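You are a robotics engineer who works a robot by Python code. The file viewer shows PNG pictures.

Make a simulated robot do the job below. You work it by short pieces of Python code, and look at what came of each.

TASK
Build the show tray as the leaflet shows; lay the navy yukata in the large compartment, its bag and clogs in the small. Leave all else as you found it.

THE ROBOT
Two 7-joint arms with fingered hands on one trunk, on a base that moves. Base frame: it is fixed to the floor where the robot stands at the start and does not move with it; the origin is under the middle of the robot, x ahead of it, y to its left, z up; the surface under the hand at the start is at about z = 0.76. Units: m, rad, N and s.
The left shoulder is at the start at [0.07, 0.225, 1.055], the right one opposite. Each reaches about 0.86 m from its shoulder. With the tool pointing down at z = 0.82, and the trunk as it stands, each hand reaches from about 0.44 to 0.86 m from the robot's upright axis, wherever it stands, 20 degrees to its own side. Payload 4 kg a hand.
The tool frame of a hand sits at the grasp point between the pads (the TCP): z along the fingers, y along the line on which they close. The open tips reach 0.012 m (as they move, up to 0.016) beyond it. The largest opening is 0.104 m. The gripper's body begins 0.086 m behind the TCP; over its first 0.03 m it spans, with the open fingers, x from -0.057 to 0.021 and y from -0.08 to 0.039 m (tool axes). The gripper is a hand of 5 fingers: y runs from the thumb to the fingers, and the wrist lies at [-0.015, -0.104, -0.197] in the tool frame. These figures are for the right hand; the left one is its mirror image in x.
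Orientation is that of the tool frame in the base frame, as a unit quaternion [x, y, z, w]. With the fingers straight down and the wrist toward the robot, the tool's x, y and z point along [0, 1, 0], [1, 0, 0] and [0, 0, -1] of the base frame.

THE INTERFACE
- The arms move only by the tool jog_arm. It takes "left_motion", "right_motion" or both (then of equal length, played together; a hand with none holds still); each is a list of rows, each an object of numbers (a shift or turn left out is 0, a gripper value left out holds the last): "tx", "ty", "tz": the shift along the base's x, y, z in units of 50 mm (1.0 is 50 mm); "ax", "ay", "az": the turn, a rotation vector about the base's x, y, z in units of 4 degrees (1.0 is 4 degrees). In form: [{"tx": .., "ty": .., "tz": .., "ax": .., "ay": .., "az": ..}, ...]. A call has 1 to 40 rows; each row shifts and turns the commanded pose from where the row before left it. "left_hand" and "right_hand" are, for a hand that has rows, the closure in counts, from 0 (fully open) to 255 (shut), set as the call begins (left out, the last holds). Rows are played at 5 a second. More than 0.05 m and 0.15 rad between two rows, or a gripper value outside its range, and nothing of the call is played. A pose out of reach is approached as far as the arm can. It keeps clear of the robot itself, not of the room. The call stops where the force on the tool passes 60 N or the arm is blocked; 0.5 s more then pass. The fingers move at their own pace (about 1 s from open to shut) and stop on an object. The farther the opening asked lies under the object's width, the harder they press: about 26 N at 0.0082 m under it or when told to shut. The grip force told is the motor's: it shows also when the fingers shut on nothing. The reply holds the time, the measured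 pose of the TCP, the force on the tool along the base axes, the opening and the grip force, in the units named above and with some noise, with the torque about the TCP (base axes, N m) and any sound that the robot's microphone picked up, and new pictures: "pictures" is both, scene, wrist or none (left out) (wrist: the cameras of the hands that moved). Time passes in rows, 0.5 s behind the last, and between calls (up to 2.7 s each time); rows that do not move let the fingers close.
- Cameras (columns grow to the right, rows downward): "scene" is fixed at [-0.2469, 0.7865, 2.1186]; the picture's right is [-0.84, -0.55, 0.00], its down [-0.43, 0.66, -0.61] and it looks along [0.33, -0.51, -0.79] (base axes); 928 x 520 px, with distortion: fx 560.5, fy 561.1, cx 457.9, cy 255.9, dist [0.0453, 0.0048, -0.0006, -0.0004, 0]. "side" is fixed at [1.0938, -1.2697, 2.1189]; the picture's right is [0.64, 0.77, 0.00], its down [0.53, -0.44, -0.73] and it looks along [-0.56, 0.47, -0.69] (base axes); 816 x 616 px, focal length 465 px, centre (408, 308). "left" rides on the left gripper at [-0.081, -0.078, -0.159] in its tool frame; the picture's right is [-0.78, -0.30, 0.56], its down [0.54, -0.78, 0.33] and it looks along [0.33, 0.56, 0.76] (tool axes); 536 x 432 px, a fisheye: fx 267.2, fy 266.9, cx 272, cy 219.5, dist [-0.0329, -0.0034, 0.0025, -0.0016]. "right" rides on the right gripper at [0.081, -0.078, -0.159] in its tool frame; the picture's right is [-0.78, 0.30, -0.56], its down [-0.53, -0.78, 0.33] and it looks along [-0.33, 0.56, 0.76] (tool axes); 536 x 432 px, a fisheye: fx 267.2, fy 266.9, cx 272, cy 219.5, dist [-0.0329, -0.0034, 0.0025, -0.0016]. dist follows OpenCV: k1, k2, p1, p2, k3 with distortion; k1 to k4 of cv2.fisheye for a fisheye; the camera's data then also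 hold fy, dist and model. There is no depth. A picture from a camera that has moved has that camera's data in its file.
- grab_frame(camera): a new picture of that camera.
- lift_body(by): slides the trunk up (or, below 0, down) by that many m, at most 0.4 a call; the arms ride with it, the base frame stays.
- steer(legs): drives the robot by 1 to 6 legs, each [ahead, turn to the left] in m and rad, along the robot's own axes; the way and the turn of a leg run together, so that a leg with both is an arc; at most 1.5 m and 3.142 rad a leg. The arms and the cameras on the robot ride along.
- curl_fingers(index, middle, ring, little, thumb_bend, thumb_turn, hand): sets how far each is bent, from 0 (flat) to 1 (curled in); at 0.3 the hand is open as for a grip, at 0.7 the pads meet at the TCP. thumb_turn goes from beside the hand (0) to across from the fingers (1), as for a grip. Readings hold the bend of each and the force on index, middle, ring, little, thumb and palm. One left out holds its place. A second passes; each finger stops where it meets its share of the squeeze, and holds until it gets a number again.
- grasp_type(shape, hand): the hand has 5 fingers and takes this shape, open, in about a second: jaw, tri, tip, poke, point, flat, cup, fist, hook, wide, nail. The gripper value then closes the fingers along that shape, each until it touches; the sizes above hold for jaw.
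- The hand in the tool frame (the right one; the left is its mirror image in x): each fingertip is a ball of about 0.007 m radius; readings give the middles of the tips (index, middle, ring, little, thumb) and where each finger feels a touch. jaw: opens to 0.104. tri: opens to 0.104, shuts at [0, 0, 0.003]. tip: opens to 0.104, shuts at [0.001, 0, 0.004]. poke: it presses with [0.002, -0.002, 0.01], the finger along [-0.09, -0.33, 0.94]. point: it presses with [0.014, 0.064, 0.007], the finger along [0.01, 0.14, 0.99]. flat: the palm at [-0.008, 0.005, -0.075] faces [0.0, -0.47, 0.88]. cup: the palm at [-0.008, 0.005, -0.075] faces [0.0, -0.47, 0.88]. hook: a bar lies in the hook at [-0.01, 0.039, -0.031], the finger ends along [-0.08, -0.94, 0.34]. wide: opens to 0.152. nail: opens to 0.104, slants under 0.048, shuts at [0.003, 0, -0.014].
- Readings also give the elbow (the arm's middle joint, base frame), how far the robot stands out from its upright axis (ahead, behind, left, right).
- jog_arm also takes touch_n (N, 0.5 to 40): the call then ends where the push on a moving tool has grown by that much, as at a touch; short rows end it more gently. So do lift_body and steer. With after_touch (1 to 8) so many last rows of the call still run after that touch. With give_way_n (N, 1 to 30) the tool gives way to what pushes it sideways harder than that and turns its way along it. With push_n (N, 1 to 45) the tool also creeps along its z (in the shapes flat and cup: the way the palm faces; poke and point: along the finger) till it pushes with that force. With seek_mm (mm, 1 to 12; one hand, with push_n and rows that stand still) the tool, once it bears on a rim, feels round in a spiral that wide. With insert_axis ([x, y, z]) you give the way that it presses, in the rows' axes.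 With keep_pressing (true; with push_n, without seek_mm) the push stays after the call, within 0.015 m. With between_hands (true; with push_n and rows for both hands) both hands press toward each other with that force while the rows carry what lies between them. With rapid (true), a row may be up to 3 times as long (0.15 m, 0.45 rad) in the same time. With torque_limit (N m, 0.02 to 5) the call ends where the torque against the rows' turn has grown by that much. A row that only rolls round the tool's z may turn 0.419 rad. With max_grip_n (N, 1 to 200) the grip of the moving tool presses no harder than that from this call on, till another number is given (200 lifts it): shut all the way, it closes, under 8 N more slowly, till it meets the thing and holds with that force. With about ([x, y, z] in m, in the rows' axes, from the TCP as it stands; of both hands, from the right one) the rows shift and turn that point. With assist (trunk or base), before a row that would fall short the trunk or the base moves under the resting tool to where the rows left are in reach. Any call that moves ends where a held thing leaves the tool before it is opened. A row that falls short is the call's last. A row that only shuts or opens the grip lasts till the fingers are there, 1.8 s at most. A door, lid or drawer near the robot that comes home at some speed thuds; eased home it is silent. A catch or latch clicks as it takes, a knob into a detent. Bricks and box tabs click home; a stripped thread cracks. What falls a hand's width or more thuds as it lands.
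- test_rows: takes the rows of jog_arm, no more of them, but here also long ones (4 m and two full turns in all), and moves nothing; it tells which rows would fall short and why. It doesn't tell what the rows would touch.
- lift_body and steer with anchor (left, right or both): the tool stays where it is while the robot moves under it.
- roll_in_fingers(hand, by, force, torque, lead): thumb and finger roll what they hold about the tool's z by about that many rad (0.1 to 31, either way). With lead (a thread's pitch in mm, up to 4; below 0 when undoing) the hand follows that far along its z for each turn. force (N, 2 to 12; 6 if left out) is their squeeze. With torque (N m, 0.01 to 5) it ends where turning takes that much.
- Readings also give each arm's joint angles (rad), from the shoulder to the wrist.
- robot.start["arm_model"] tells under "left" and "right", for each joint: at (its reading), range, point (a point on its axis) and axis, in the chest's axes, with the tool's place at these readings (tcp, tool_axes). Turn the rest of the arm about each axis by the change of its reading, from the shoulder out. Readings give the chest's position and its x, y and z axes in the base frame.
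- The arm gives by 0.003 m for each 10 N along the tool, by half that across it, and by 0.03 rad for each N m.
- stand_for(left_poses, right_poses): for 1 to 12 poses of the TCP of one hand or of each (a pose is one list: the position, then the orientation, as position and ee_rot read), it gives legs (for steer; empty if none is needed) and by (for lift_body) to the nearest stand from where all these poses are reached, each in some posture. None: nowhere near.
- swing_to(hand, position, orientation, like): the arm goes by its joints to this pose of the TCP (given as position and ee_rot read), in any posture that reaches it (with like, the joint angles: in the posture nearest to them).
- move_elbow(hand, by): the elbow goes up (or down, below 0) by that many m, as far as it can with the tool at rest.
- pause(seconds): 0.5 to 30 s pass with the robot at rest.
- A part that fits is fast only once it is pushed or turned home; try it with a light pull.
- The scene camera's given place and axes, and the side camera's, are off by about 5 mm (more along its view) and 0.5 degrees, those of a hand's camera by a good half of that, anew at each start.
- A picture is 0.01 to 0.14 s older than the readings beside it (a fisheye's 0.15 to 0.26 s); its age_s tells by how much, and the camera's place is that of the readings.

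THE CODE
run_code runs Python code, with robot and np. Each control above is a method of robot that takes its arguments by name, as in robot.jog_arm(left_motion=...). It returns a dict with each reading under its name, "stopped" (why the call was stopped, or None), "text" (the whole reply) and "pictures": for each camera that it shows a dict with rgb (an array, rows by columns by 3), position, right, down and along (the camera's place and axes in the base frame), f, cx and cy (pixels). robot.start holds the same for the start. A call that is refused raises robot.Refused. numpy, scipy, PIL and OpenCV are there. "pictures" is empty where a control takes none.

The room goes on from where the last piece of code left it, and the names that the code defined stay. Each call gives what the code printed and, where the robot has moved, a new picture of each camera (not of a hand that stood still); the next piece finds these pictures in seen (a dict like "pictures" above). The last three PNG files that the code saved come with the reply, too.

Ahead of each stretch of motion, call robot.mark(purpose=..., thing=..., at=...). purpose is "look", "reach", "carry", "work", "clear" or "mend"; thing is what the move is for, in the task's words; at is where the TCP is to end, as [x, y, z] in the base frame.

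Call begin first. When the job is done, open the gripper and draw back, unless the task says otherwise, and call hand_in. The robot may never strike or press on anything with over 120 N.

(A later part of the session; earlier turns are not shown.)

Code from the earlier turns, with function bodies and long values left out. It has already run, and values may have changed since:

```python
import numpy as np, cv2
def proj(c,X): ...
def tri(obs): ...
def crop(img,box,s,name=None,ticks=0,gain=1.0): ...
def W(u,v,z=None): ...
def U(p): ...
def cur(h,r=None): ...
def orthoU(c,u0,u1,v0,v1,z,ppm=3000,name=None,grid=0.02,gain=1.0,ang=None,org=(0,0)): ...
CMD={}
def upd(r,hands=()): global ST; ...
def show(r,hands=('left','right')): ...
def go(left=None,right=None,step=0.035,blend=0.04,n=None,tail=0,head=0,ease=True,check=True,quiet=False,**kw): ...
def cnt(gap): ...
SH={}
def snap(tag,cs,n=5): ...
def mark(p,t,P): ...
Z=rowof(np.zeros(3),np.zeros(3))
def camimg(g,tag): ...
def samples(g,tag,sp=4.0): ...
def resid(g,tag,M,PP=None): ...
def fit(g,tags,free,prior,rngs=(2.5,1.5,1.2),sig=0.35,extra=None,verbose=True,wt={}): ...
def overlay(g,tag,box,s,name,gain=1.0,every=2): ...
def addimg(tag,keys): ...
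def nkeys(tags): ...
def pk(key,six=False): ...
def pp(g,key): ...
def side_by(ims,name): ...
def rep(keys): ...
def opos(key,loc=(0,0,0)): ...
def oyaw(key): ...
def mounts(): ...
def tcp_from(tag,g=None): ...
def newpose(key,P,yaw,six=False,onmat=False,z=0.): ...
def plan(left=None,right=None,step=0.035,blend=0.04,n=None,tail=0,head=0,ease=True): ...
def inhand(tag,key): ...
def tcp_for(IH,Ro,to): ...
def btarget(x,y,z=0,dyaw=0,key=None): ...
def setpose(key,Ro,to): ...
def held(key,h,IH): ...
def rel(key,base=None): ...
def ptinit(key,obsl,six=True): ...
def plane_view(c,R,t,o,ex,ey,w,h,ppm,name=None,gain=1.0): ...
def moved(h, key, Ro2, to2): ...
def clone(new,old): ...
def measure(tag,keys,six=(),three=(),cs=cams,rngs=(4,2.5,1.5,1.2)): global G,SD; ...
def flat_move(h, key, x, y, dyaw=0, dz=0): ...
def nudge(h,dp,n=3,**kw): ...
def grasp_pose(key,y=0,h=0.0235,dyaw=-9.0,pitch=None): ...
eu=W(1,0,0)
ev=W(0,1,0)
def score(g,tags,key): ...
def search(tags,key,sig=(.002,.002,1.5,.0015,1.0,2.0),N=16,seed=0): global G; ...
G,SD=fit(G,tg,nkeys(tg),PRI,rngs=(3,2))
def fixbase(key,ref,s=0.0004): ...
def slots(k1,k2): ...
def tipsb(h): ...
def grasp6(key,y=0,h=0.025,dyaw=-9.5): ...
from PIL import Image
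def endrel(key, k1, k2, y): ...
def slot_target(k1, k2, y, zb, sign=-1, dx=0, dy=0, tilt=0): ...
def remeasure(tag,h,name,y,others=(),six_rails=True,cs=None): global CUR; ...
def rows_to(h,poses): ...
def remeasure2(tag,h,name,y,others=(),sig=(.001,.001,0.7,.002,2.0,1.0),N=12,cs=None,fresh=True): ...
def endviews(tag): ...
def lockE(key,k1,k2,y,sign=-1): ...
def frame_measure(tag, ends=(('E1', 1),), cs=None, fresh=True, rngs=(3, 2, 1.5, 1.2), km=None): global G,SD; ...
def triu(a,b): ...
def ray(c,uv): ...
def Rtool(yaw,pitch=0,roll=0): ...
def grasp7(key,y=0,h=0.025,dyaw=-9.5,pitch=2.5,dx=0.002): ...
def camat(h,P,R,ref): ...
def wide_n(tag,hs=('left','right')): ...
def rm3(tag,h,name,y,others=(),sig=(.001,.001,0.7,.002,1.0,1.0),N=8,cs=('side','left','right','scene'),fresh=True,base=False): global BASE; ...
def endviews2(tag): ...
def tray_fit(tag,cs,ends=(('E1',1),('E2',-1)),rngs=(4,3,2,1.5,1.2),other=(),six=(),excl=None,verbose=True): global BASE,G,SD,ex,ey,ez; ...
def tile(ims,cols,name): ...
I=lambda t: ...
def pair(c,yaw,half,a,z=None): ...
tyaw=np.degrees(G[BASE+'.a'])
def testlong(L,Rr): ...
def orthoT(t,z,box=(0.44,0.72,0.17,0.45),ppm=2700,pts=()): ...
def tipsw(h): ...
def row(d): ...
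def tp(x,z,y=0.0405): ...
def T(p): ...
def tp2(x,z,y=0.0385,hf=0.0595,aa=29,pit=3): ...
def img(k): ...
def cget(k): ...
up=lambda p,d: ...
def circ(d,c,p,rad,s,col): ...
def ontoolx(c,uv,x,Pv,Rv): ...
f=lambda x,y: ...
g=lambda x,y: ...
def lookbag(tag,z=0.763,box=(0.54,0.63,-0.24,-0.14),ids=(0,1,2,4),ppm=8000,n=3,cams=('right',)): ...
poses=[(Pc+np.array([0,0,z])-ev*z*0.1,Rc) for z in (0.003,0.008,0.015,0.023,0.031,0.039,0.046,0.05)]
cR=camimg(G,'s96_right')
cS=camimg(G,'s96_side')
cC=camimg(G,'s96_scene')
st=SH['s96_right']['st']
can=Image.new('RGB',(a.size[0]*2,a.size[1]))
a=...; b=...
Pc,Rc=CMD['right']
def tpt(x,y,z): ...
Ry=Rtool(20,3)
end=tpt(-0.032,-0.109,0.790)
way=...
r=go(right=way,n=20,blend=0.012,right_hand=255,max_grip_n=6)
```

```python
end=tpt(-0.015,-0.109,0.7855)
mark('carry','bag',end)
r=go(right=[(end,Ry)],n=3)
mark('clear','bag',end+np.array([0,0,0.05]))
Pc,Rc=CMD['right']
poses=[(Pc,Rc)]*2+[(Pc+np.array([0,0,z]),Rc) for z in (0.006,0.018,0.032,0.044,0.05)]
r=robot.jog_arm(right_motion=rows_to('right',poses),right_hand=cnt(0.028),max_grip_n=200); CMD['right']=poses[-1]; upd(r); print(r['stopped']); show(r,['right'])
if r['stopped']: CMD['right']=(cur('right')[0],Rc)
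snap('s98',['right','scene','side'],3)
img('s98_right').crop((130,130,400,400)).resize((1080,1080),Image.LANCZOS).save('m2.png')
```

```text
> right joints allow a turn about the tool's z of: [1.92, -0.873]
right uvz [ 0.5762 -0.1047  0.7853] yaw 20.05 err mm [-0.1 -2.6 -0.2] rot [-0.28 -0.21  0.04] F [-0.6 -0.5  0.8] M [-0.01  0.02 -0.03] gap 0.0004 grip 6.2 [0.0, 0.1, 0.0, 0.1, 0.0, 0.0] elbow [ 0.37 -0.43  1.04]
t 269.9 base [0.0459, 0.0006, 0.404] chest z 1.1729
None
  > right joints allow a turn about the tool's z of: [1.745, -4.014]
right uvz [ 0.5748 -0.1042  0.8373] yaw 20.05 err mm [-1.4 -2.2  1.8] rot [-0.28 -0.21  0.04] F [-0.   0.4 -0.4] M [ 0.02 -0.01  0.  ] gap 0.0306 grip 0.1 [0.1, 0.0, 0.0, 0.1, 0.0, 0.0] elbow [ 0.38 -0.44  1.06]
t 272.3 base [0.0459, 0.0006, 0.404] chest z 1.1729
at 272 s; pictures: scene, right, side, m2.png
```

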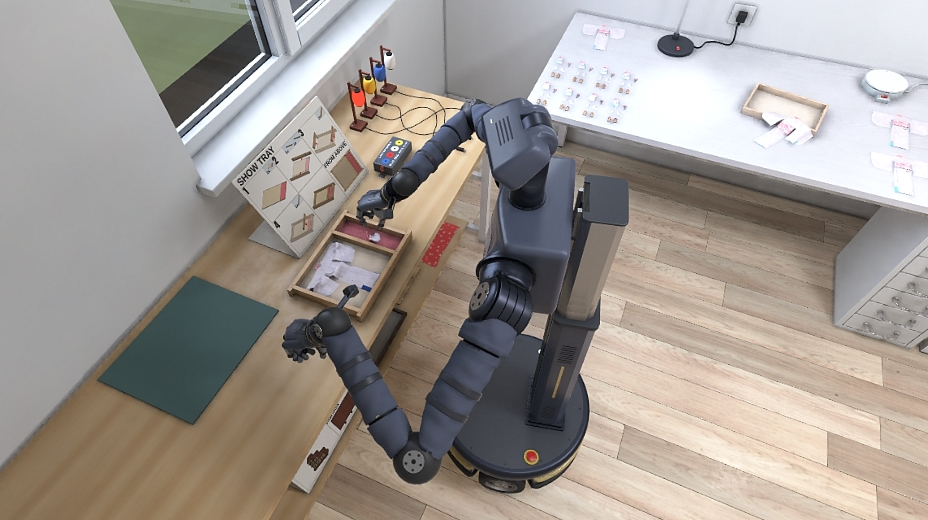

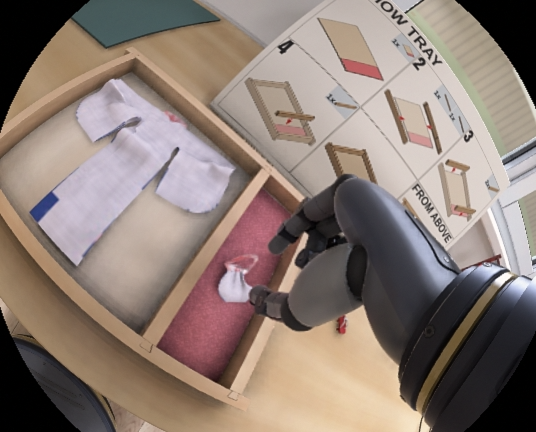

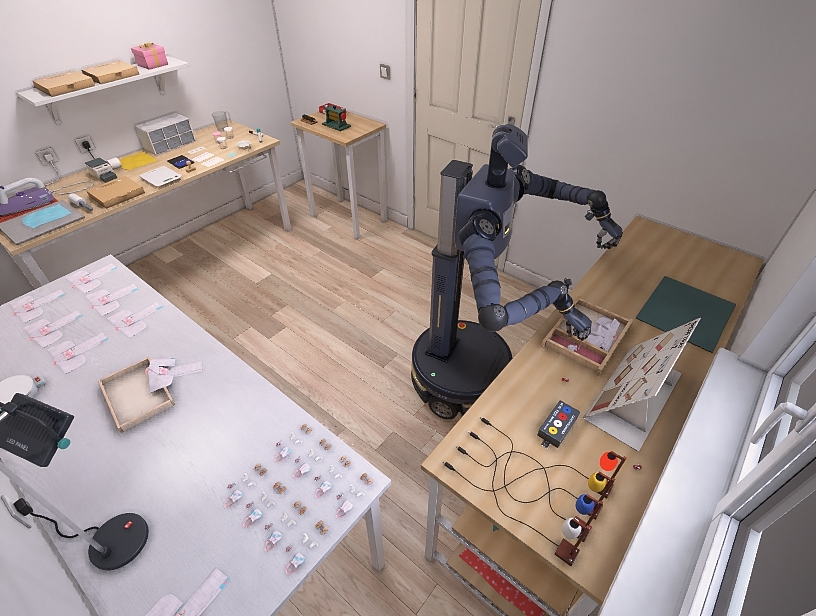

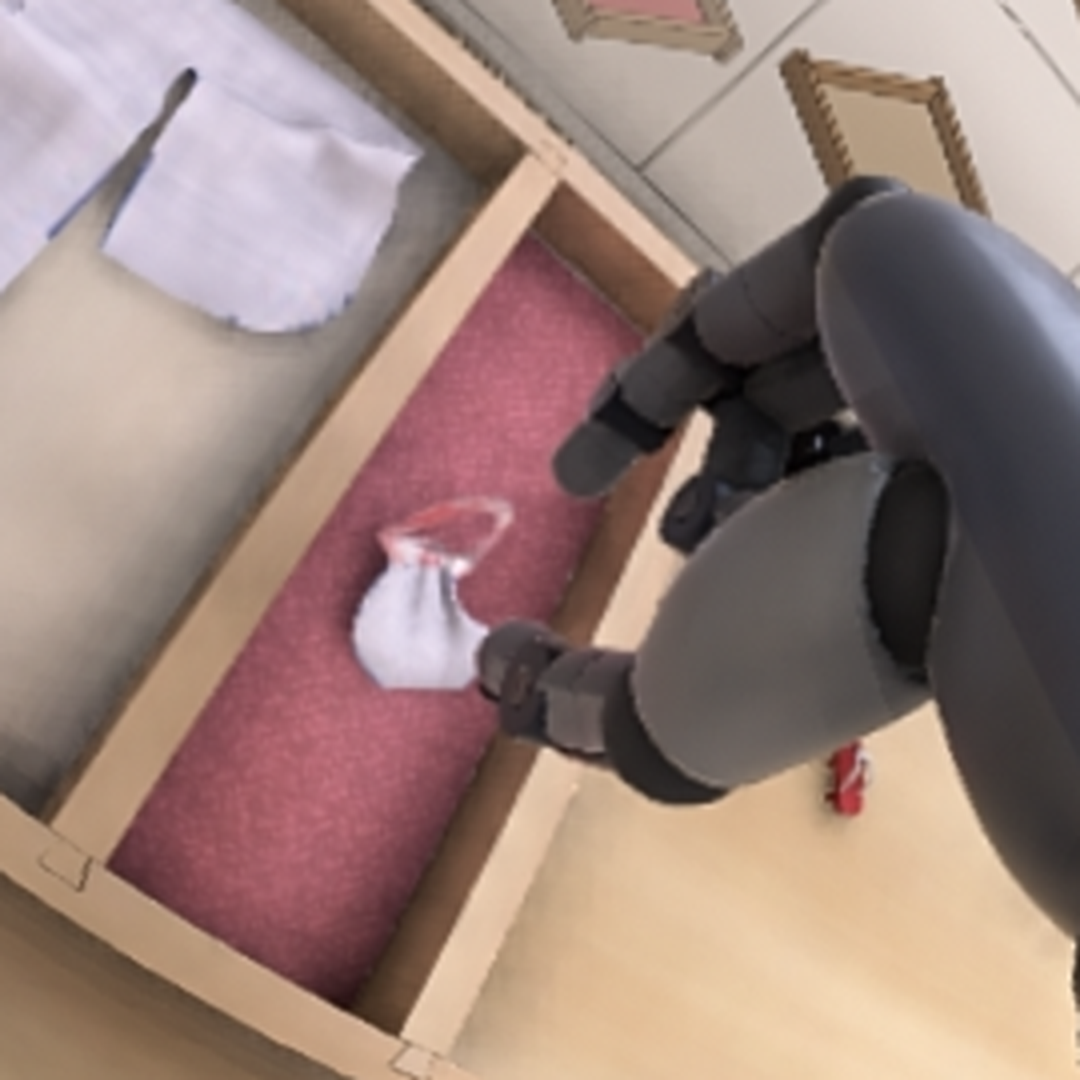

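```python
snap('s99',['right','scene','side'],8); addimg('s99_right',['mat@0'])
cR=camimg(G,'s99_right'); cS=camimg(G,'s99_side'); cC=camimg(G,'s99_scene')
Pv,Rv=tcp_from('s99_right'); print(U(Pv),U(CMD['right'][0]))
p0=tpt(-0.02,-0.11,0.775); s=np.round(proj(cS,p0)).astype(int).ravel(); c=np.round(proj(cC,p0)).astype(int).ravel(); print(s,c)
a=crop(SH['s99_side']['rgb'],(s[0]-15,s[1]-15,s[0]+15,s[1]+15),26,None,2); b=crop(SH['s99_scene']['rgb'],(c[0]-15,c[1]-15,c[0]+15,c[1]+15),26,None,2)
can=Image.new('RGB',(a.size[0]*2,a.size[1])); can.paste(a,(0,0)); can.paste(b,(a.size[0],0)); can.save('m2.png')
a=crop(SH['s99_right']['rgb'],(205,240,275,310),11,None,5); b=orthoU(cR,0.48,0.70,-0.16,-0.05,0.772,3500,None,0.02)
can=Image.new('RGB',(a.size[0]+b.size[0],max(a.size[1],b.size[1]))); can.paste(a,(0,0)); can.paste(b,(a.size[0],0)); can.save('m1.png')
ims=[orthoU(camimg(G,k),0.60,0.645,-0.282,-0.238,0.7655,9000,None,0.01) for k in ('s76_right','s79_right','s52_right','s3_left')]
can=Image.new('RGB',(ims[0].size[0]*4,ims[0].size[1]))
for i,m in enumerate(ims): can.paste(m,(i*m.size[0],0))
can.save('m3.png')
```

```text
[ 0.5757 -0.1039  0.8378] [ 0.5762 -0.1021  0.8355]
[571 346] [375 238]
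at 272 s; pictures: m2.png, m1.png, m3.png
```

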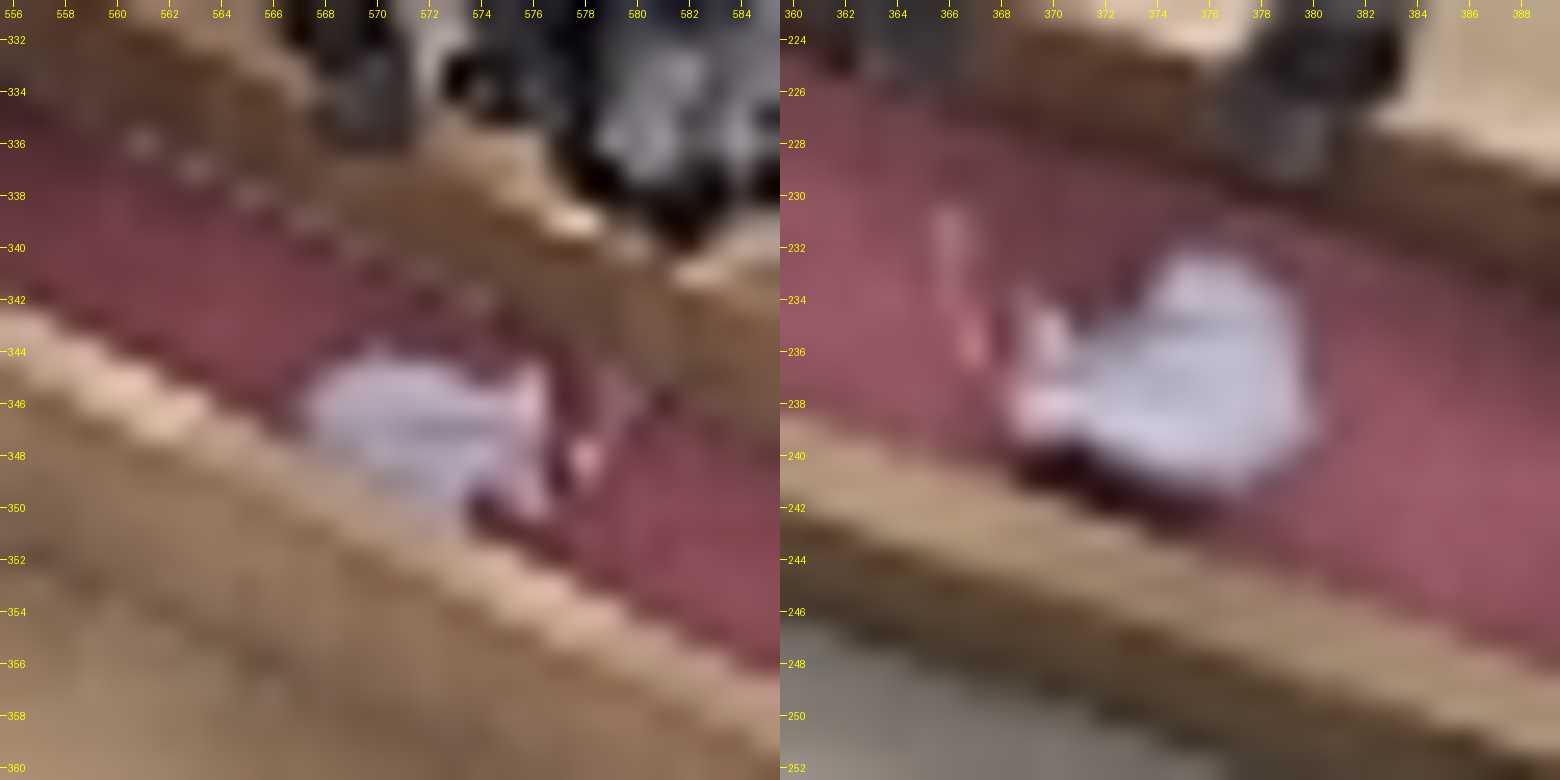

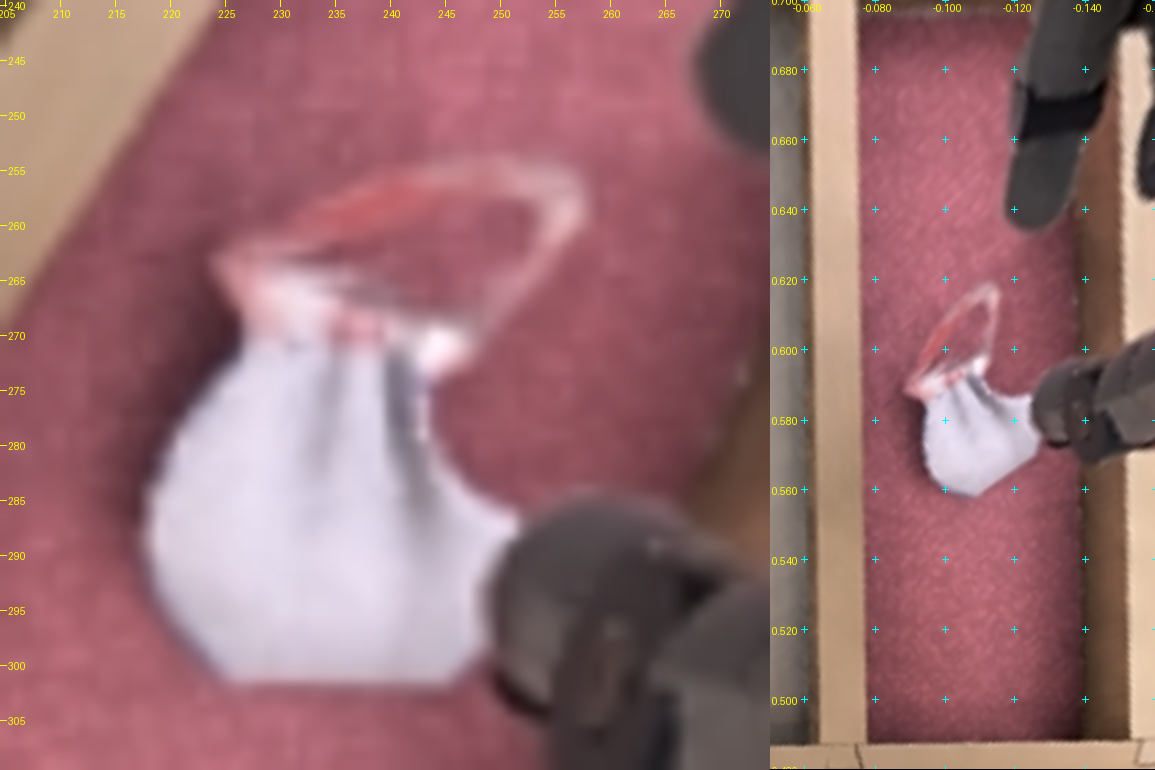

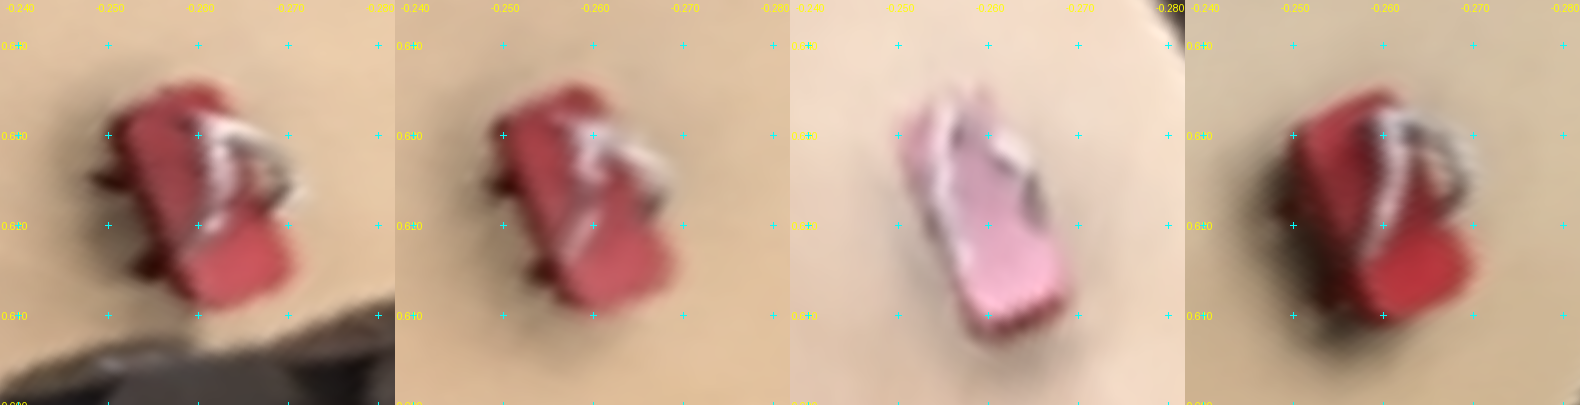

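```python
p,res=tri([(cR,(256.5,257)),(cC,(366,231)),(cS,(579.3,345.7))]); print('handle tip',T(p),np.round(res,1).tolist())
p,res=tri([(cR,(225,264)),(cC,(369,238.5)),(cS,(576,345))]); print('root',T(p),np.round(res,1).tolist())
C1=W(0.6228,-0.2595,0.782); Rc1=Rtool(32,2.5)
mark('reach','clog',C1-np.array([0,0,0.011]))
r=go(right=[(np.array([C1[0],C1[1],0.83]),Rc1),(C1,Rc1)],step=0.03,blend=0.025,right_hand=cnt(0.036))
print(r['right_fingertips'])
cR,Pv,Rv=lookbag('s100',z=0.7675,box=(0.585,0.66,-0.30,-0.22),ids=(0,4),ppm=10000)
```

```text
handle tip [   7.8772 -110.2264   39.0389] [[-1.7, 0.5], [0.1, -0.4], [0.2, 0.0]]
root [ -7.0233 -96.0798  21.4428] [[1.2, 1.2], [-0.0, 0.4], [0.2, -0.1]]
  > right joints allow a turn about the tool's z of: [2.618, -0.175]
right uvz [ 0.6228 -0.2604  0.7836] yaw 32.11 err mm [ 0.  -0.9  1.6] rot [-0.29  0.02  0.1 ] F [ 0.1  0.5 -0.1] M [-0.02  0.   -0.01] gap 0.0379 grip 0.0 [0.1, 0.0, 0.0, 0.0, 0.0, 0.0] elbow [ 0.31 -0.5   1.11]
t 274.7 base [0.0459, 0.0006, 0.404] chest z 1.1729
[[-0.0002, 0.0254, 0.0039], [-0.0092, -0.0038, -0.047], [-0.0248, -0.0077, -0.0548], [-0.0365, -0.0078, -0.0615], [0.0003, -0.0262, 0.0033]]
tcp vis [ 0.6223 -0.2596  0.7852] cmd [ 0.6228 -0.2595  0.782 ]
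[[ 0.6461 -0.2502  0.7824]
 [ 0.6204 -0.2703  0.832 ]
 [ 0.6223 -0.2863  0.8396]
 [ 0.6263 -0.2973  0.8463]
 [ 0.5981 -0.269   0.7808]]
at 275 s; pictures: scene, right, side, m1.png
```

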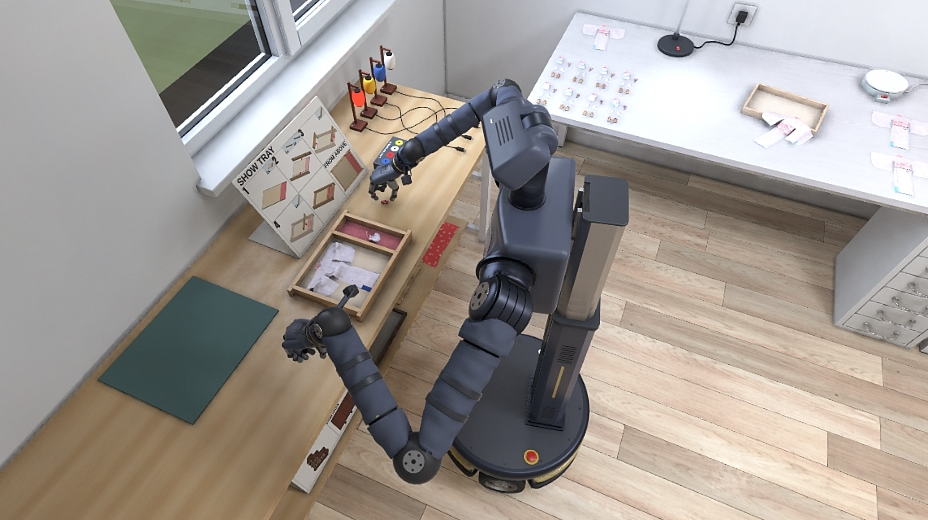

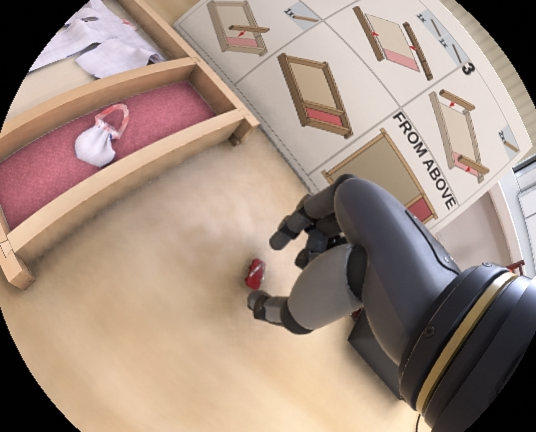

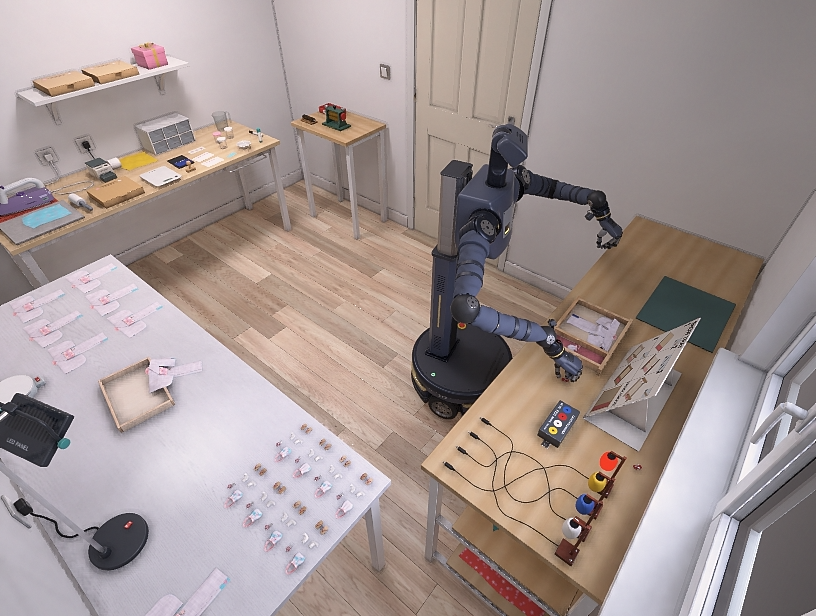

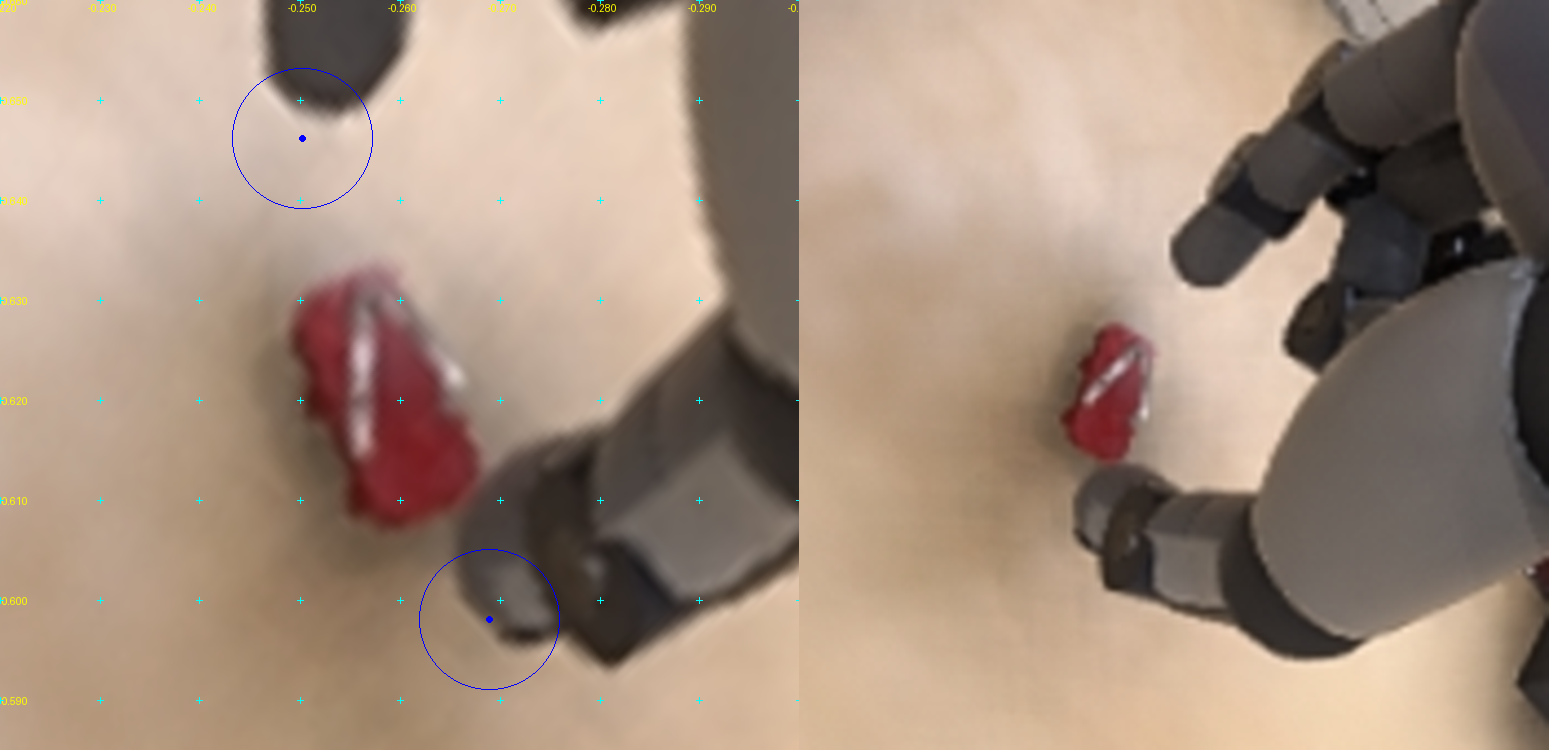

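```python
Pc,Rc=CMD['right']; P1=Pc-eu*0.002+ev*0.001
poses=[(np.array([P1[0],P1[1],z]),Rc) for z in (0.778,0.7745,0.772,0.7705,0.7692)]
r=robot.jog_arm(right_motion=rows_to('right',poses),right_hand=cnt(0.032),touch_n=2.0)
upd(r); print(r['stopped']); CMD['right']=(np.array([P1[0],P1[1],min(0.7725,cur('right')[0][2]-0.0008) if r['stopped'] else 0.7692]),Rc); show(r,['right']); print(r['right_fingertips'])
cR,Pv,Rv=lookbag('s101',z=0.768,box=(0.585,0.66,-0.30,-0.22),ids=(0,4),ppm=10000)
```

```text
stopped in row 5 (right hand): the force on the tool changed by as much as was asked; the commanded pose now lies on the row's line, as far along as the tool got
STOPPED: stopped in row 5 (right hand): the force on the tool changed by as much as was asked; the commanded pose now lies on the row's line, as far along as the tool got
  > right joints allow a turn about the tool's z of: [2.618, -0.175]
  > stopped in row 5 (right hand): the force on the tool changed by as much as was asked; the commanded pose now lies on the row's line, as far along as the tool got
right uvz [ 0.6216 -0.2594  0.773 ] yaw 32.11 err mm [ 0.8 -0.9  0.8] rot [-0.22  0.11  0.1 ] F [ 0.3 -0.9  0.7] M [0.01 0.05 0.02] gap 0.0303 grip 0.0 [0.0, 0.0, 0.0, 0.1, 0.8, 0.1] elbow [ 0.31 -0.5   1.1 ]
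t 276.2 base [0.0459, 0.0006, 0.404] chest z 1.1729
[[0.0, 0.0221, 0.0038], [-0.0092, -0.0038, -0.047], [-0.0248, -0.0077, -0.0548], [-0.0359, -0.008, -0.0619], [0.0002, -0.0245, 0.0027]]
tcp vis [ 0.6205 -0.2574  0.7762] cmd [ 0.6208 -0.2585  0.7722]
[[ 0.6411 -0.2491  0.7732]
 [ 0.6186 -0.2679  0.823 ]
 [ 0.6205 -0.284   0.8307]
 [ 0.6241 -0.2945  0.8378]
 [ 0.5978 -0.2663  0.7725]]
at 276 s; pictures: scene, right, side, m1.png
```

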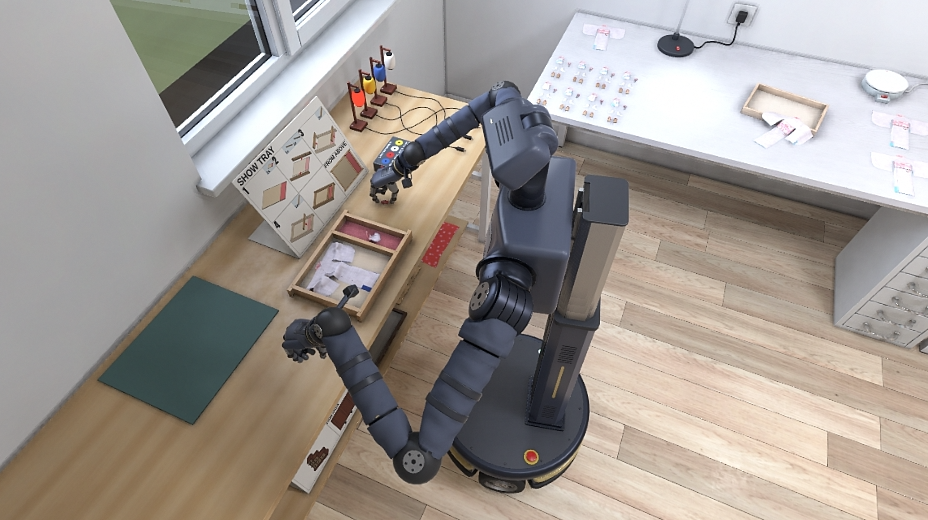

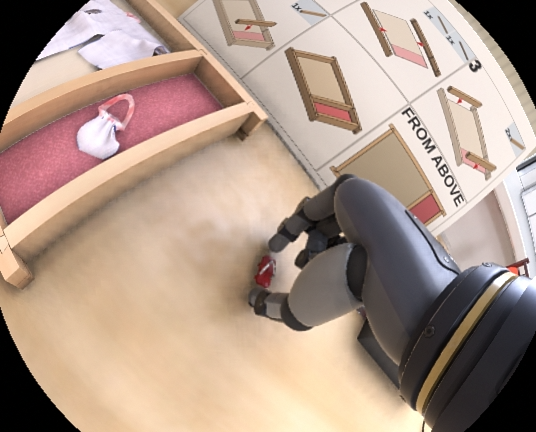

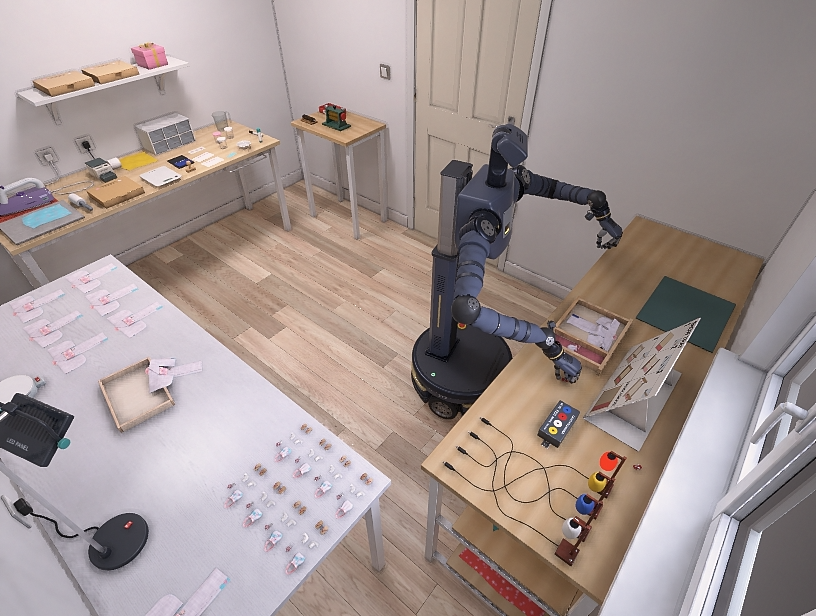

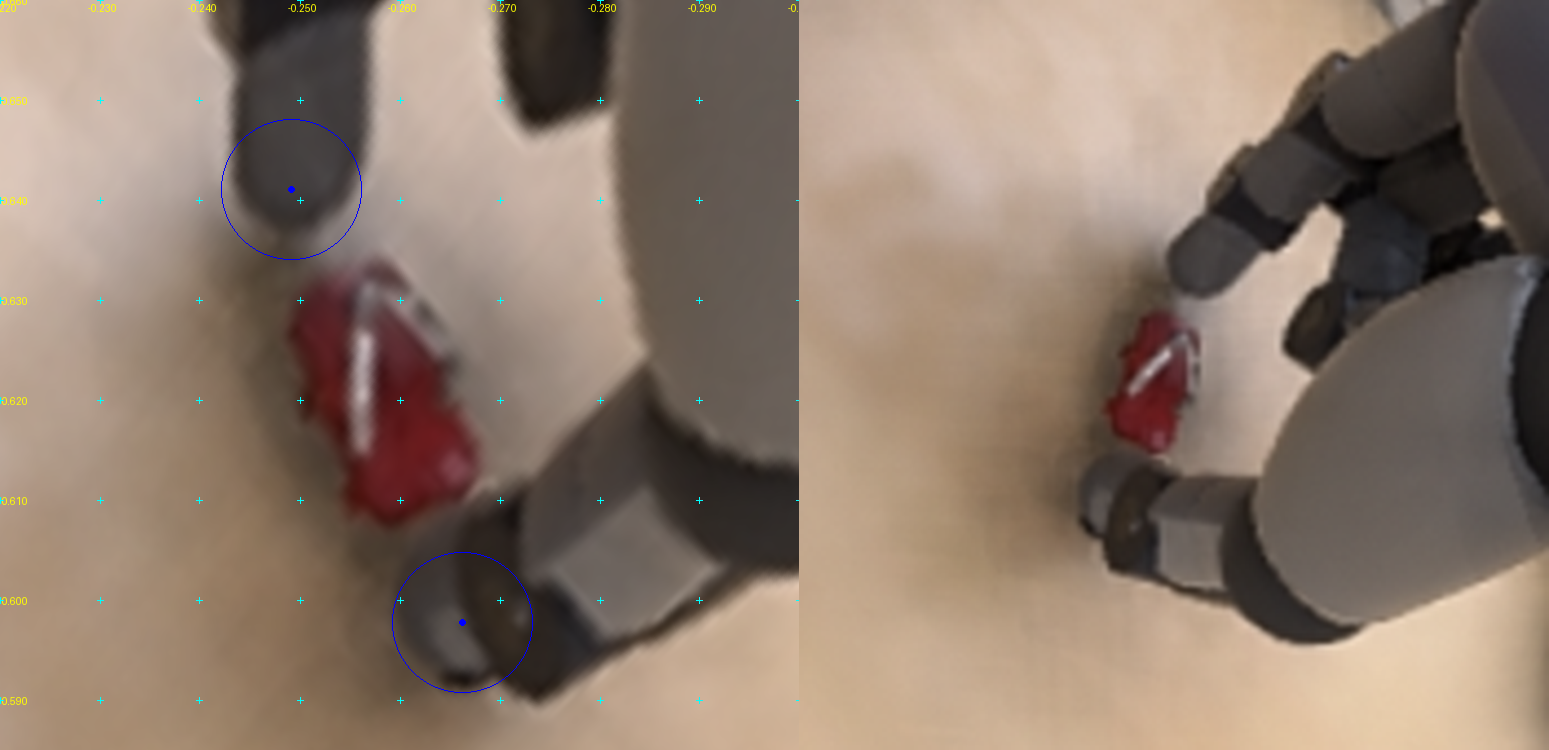

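```python
Pc,Rc=CMD['right']
P2=Pc+np.array([0,0,-0.0016]); R2=Rtool(32,-1.0)
r=robot.jog_arm(right_motion=rows_to('right',[(P2,R2)]*2)); CMD['right']=(P2,R2); upd(r); show(r,['right'])
r=robot.jog_arm(right_motion=[Z]*3,right_hand=255,max_grip_n=4); upd(r); show(r,['right']); print(r['right_fingertips'])
cR,Pv,Rv=lookbag('s102',z=0.768,box=(0.585,0.66,-0.30,-0.22),ids=(0,4),ppm=10000)
```

```text
> right joints allow a turn about the tool's z of: [2.618, -0.175]
right uvz [ 0.6204 -0.2601  0.7741] yaw 32.20 err mm [-0.4 -1.6  3.5] rot [-0.12 -0.08  0.2 ] F [-0.2 -0.5  3. ] M [ 0.05 -0.06 -0.04] gap 0.0312 grip 0.1 [2.7, 0.0, 0.0, 0.0, 0.0, 0.1] elbow [ 0.32 -0.49  1.1 ]
t 277.1 base [0.0459, 0.0006, 0.404] chest z 1.1729
  > right joints allow a turn about the tool's z of: [2.618, -0.175]
right uvz [ 0.6206 -0.2598  0.7743] yaw 32.26 err mm [-0.2 -1.3  3.7] rot [-0.21 -0.01  0.26] F [1.3 0.6 3.7] M [-0.02  0.01  0.  ] gap 0.0192 grip 4.1 [4.4, 0.0, 0.0, 0.1, 4.3, 0.0] elbow [ 0.32 -0.49  1.1 ]
t 278.6 base [0.0459, 0.0006, 0.404] chest z 1.1729
[[0.0009, 0.0164, 0.0048], [-0.0091, -0.0042, -0.0522], [-0.0247, -0.007, -0.0594], [-0.0352, -0.0073, -0.0673], [0.0003, -0.0163, 0.0034]]
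tcp vis [ 0.6197 -0.2592  0.7729] cmd [ 0.6208 -0.2585  0.7706]
[[ 0.6345 -0.2523  0.7678]
 [ 0.62   -0.2687  0.8252]
 [ 0.6234 -0.2841  0.8325]
 [ 0.6271 -0.2939  0.8404]
 [ 0.6044 -0.265   0.7698]]
at 279 s; pictures: scene, right, side, m1.png
```

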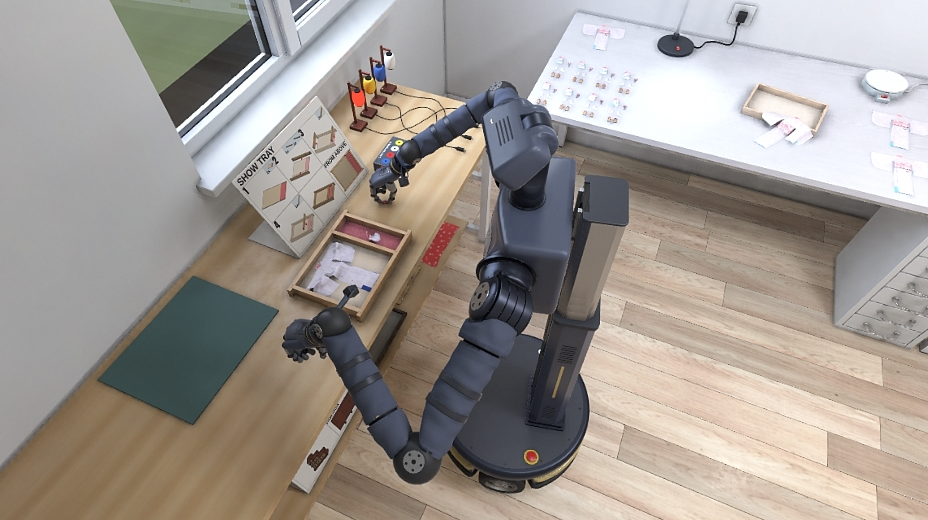

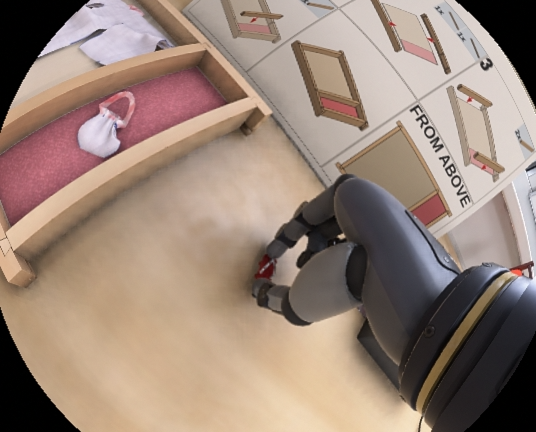

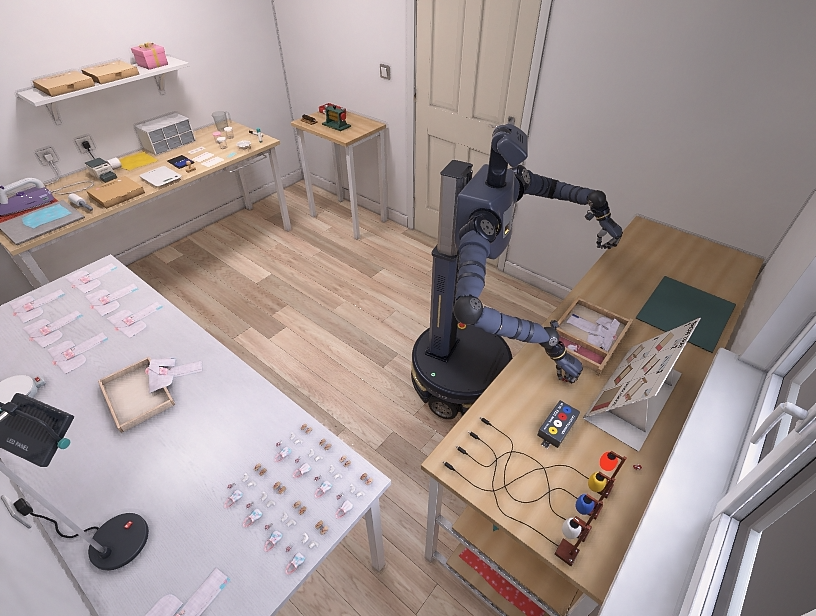

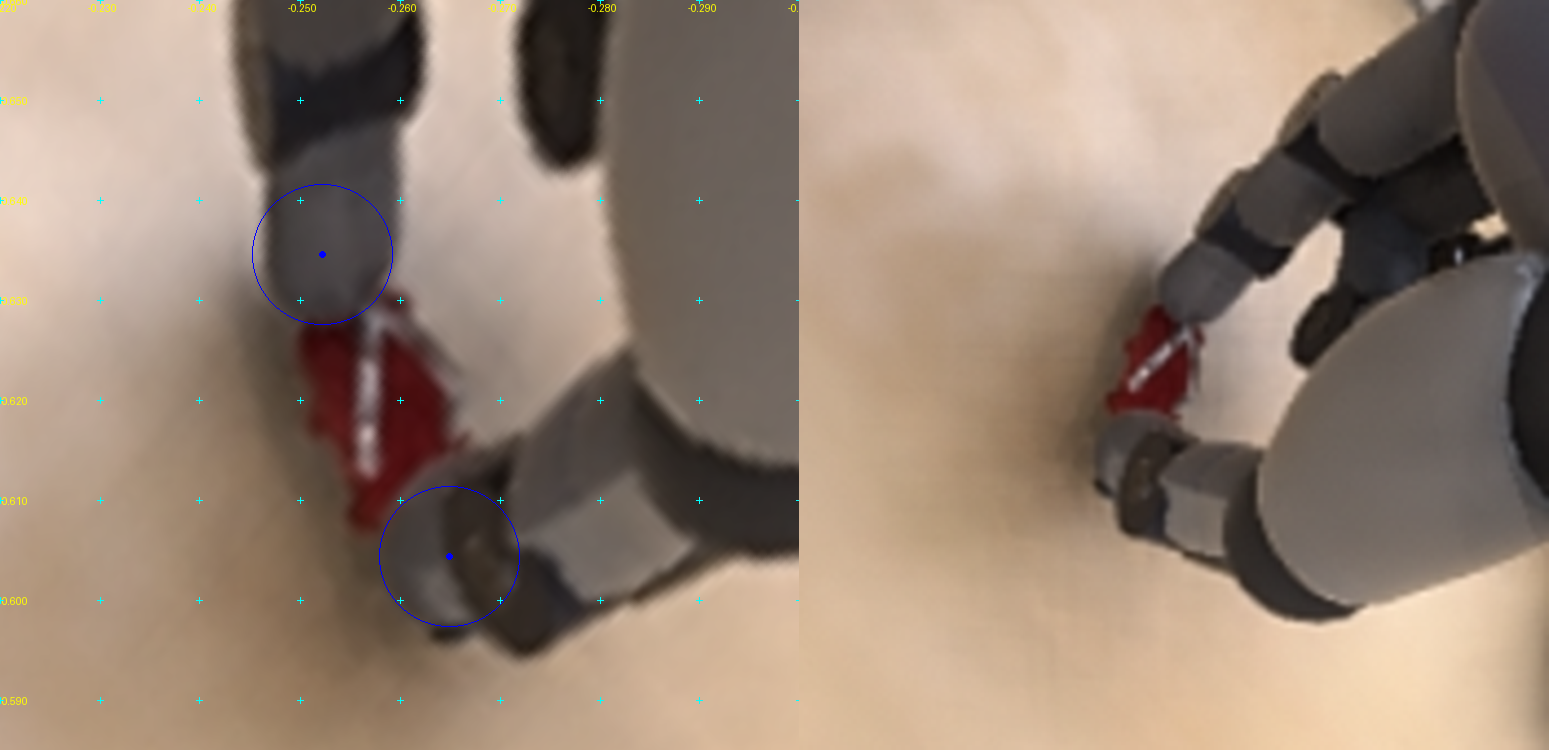

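```python
Pc,Rc=CMD['right']
PL1=tpt(0.055,-0.098,0.790); Rp=Rtool(tyaw,0)
mark('carry','clog',PL1-np.array([0,0,0.008]))
poses=[(Pc+np.array([0,0,z]),Rc) for z in (0.004,0.011,0.019)]
r=robot.jog_arm(right_motion=rows_to('right',poses)); CMD['right']=poses[-1]; upd(r); show(r,['right'])
if not r['stopped'] and r['right_finger forces'][0]>2 and r['right_finger forces'][4]>2:
    r=go(right=[(np.array([Pc[0],Pc[1],0.822]),Rc),(np.array([PL1[0],PL1[1],0.822]),Rp),(PL1,Rp)],step=0.025,blend=0.018)
cR,Pv,Rv=lookbag('s103',z=0.772,box=(0.58,0.71,-0.16,-0.05),ids=(0,4),ppm=6000)
```

```text
STOPPED: stopped in row 3 (right hand): the held thing left the tool; the commanded pose is now the measured one
  > right joints allow a turn about the tool's z of: [2.618, -0.175]
  > stopped in row 3 (right hand): the held thing left the tool; the commanded pose is now the measured one
right uvz [ 0.6211 -0.2609  0.7863] yaw 32.26 err mm [ 0.3 -2.4 -3.3] rot [-0.21 -0.01  0.26] F [ 0.5 -0.1 -0.1] M [ 0.01 -0.02  0.  ] gap 0.0104 grip 0.2 [0.0, 0.1, 0.0, 0.1, 0.1, 0.0] elbow [ 0.32 -0.49  1.11]
t 279.8 base [0.0459, 0.0006, 0.404] chest z 1.1729
tcp vis [ 0.6207 -0.2593  0.7866] cmd [ 0.6208 -0.2585  0.7896]
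[[ 0.6311 -0.2537  0.7827]
 [ 0.6213 -0.2689  0.8338]
 [ 0.6239 -0.2839  0.8422]
 [ 0.6288 -0.2961  0.8494]
 [ 0.6107 -0.2636  0.7856]]
at 280 s; pictures: scene, right, side, m1.png
```

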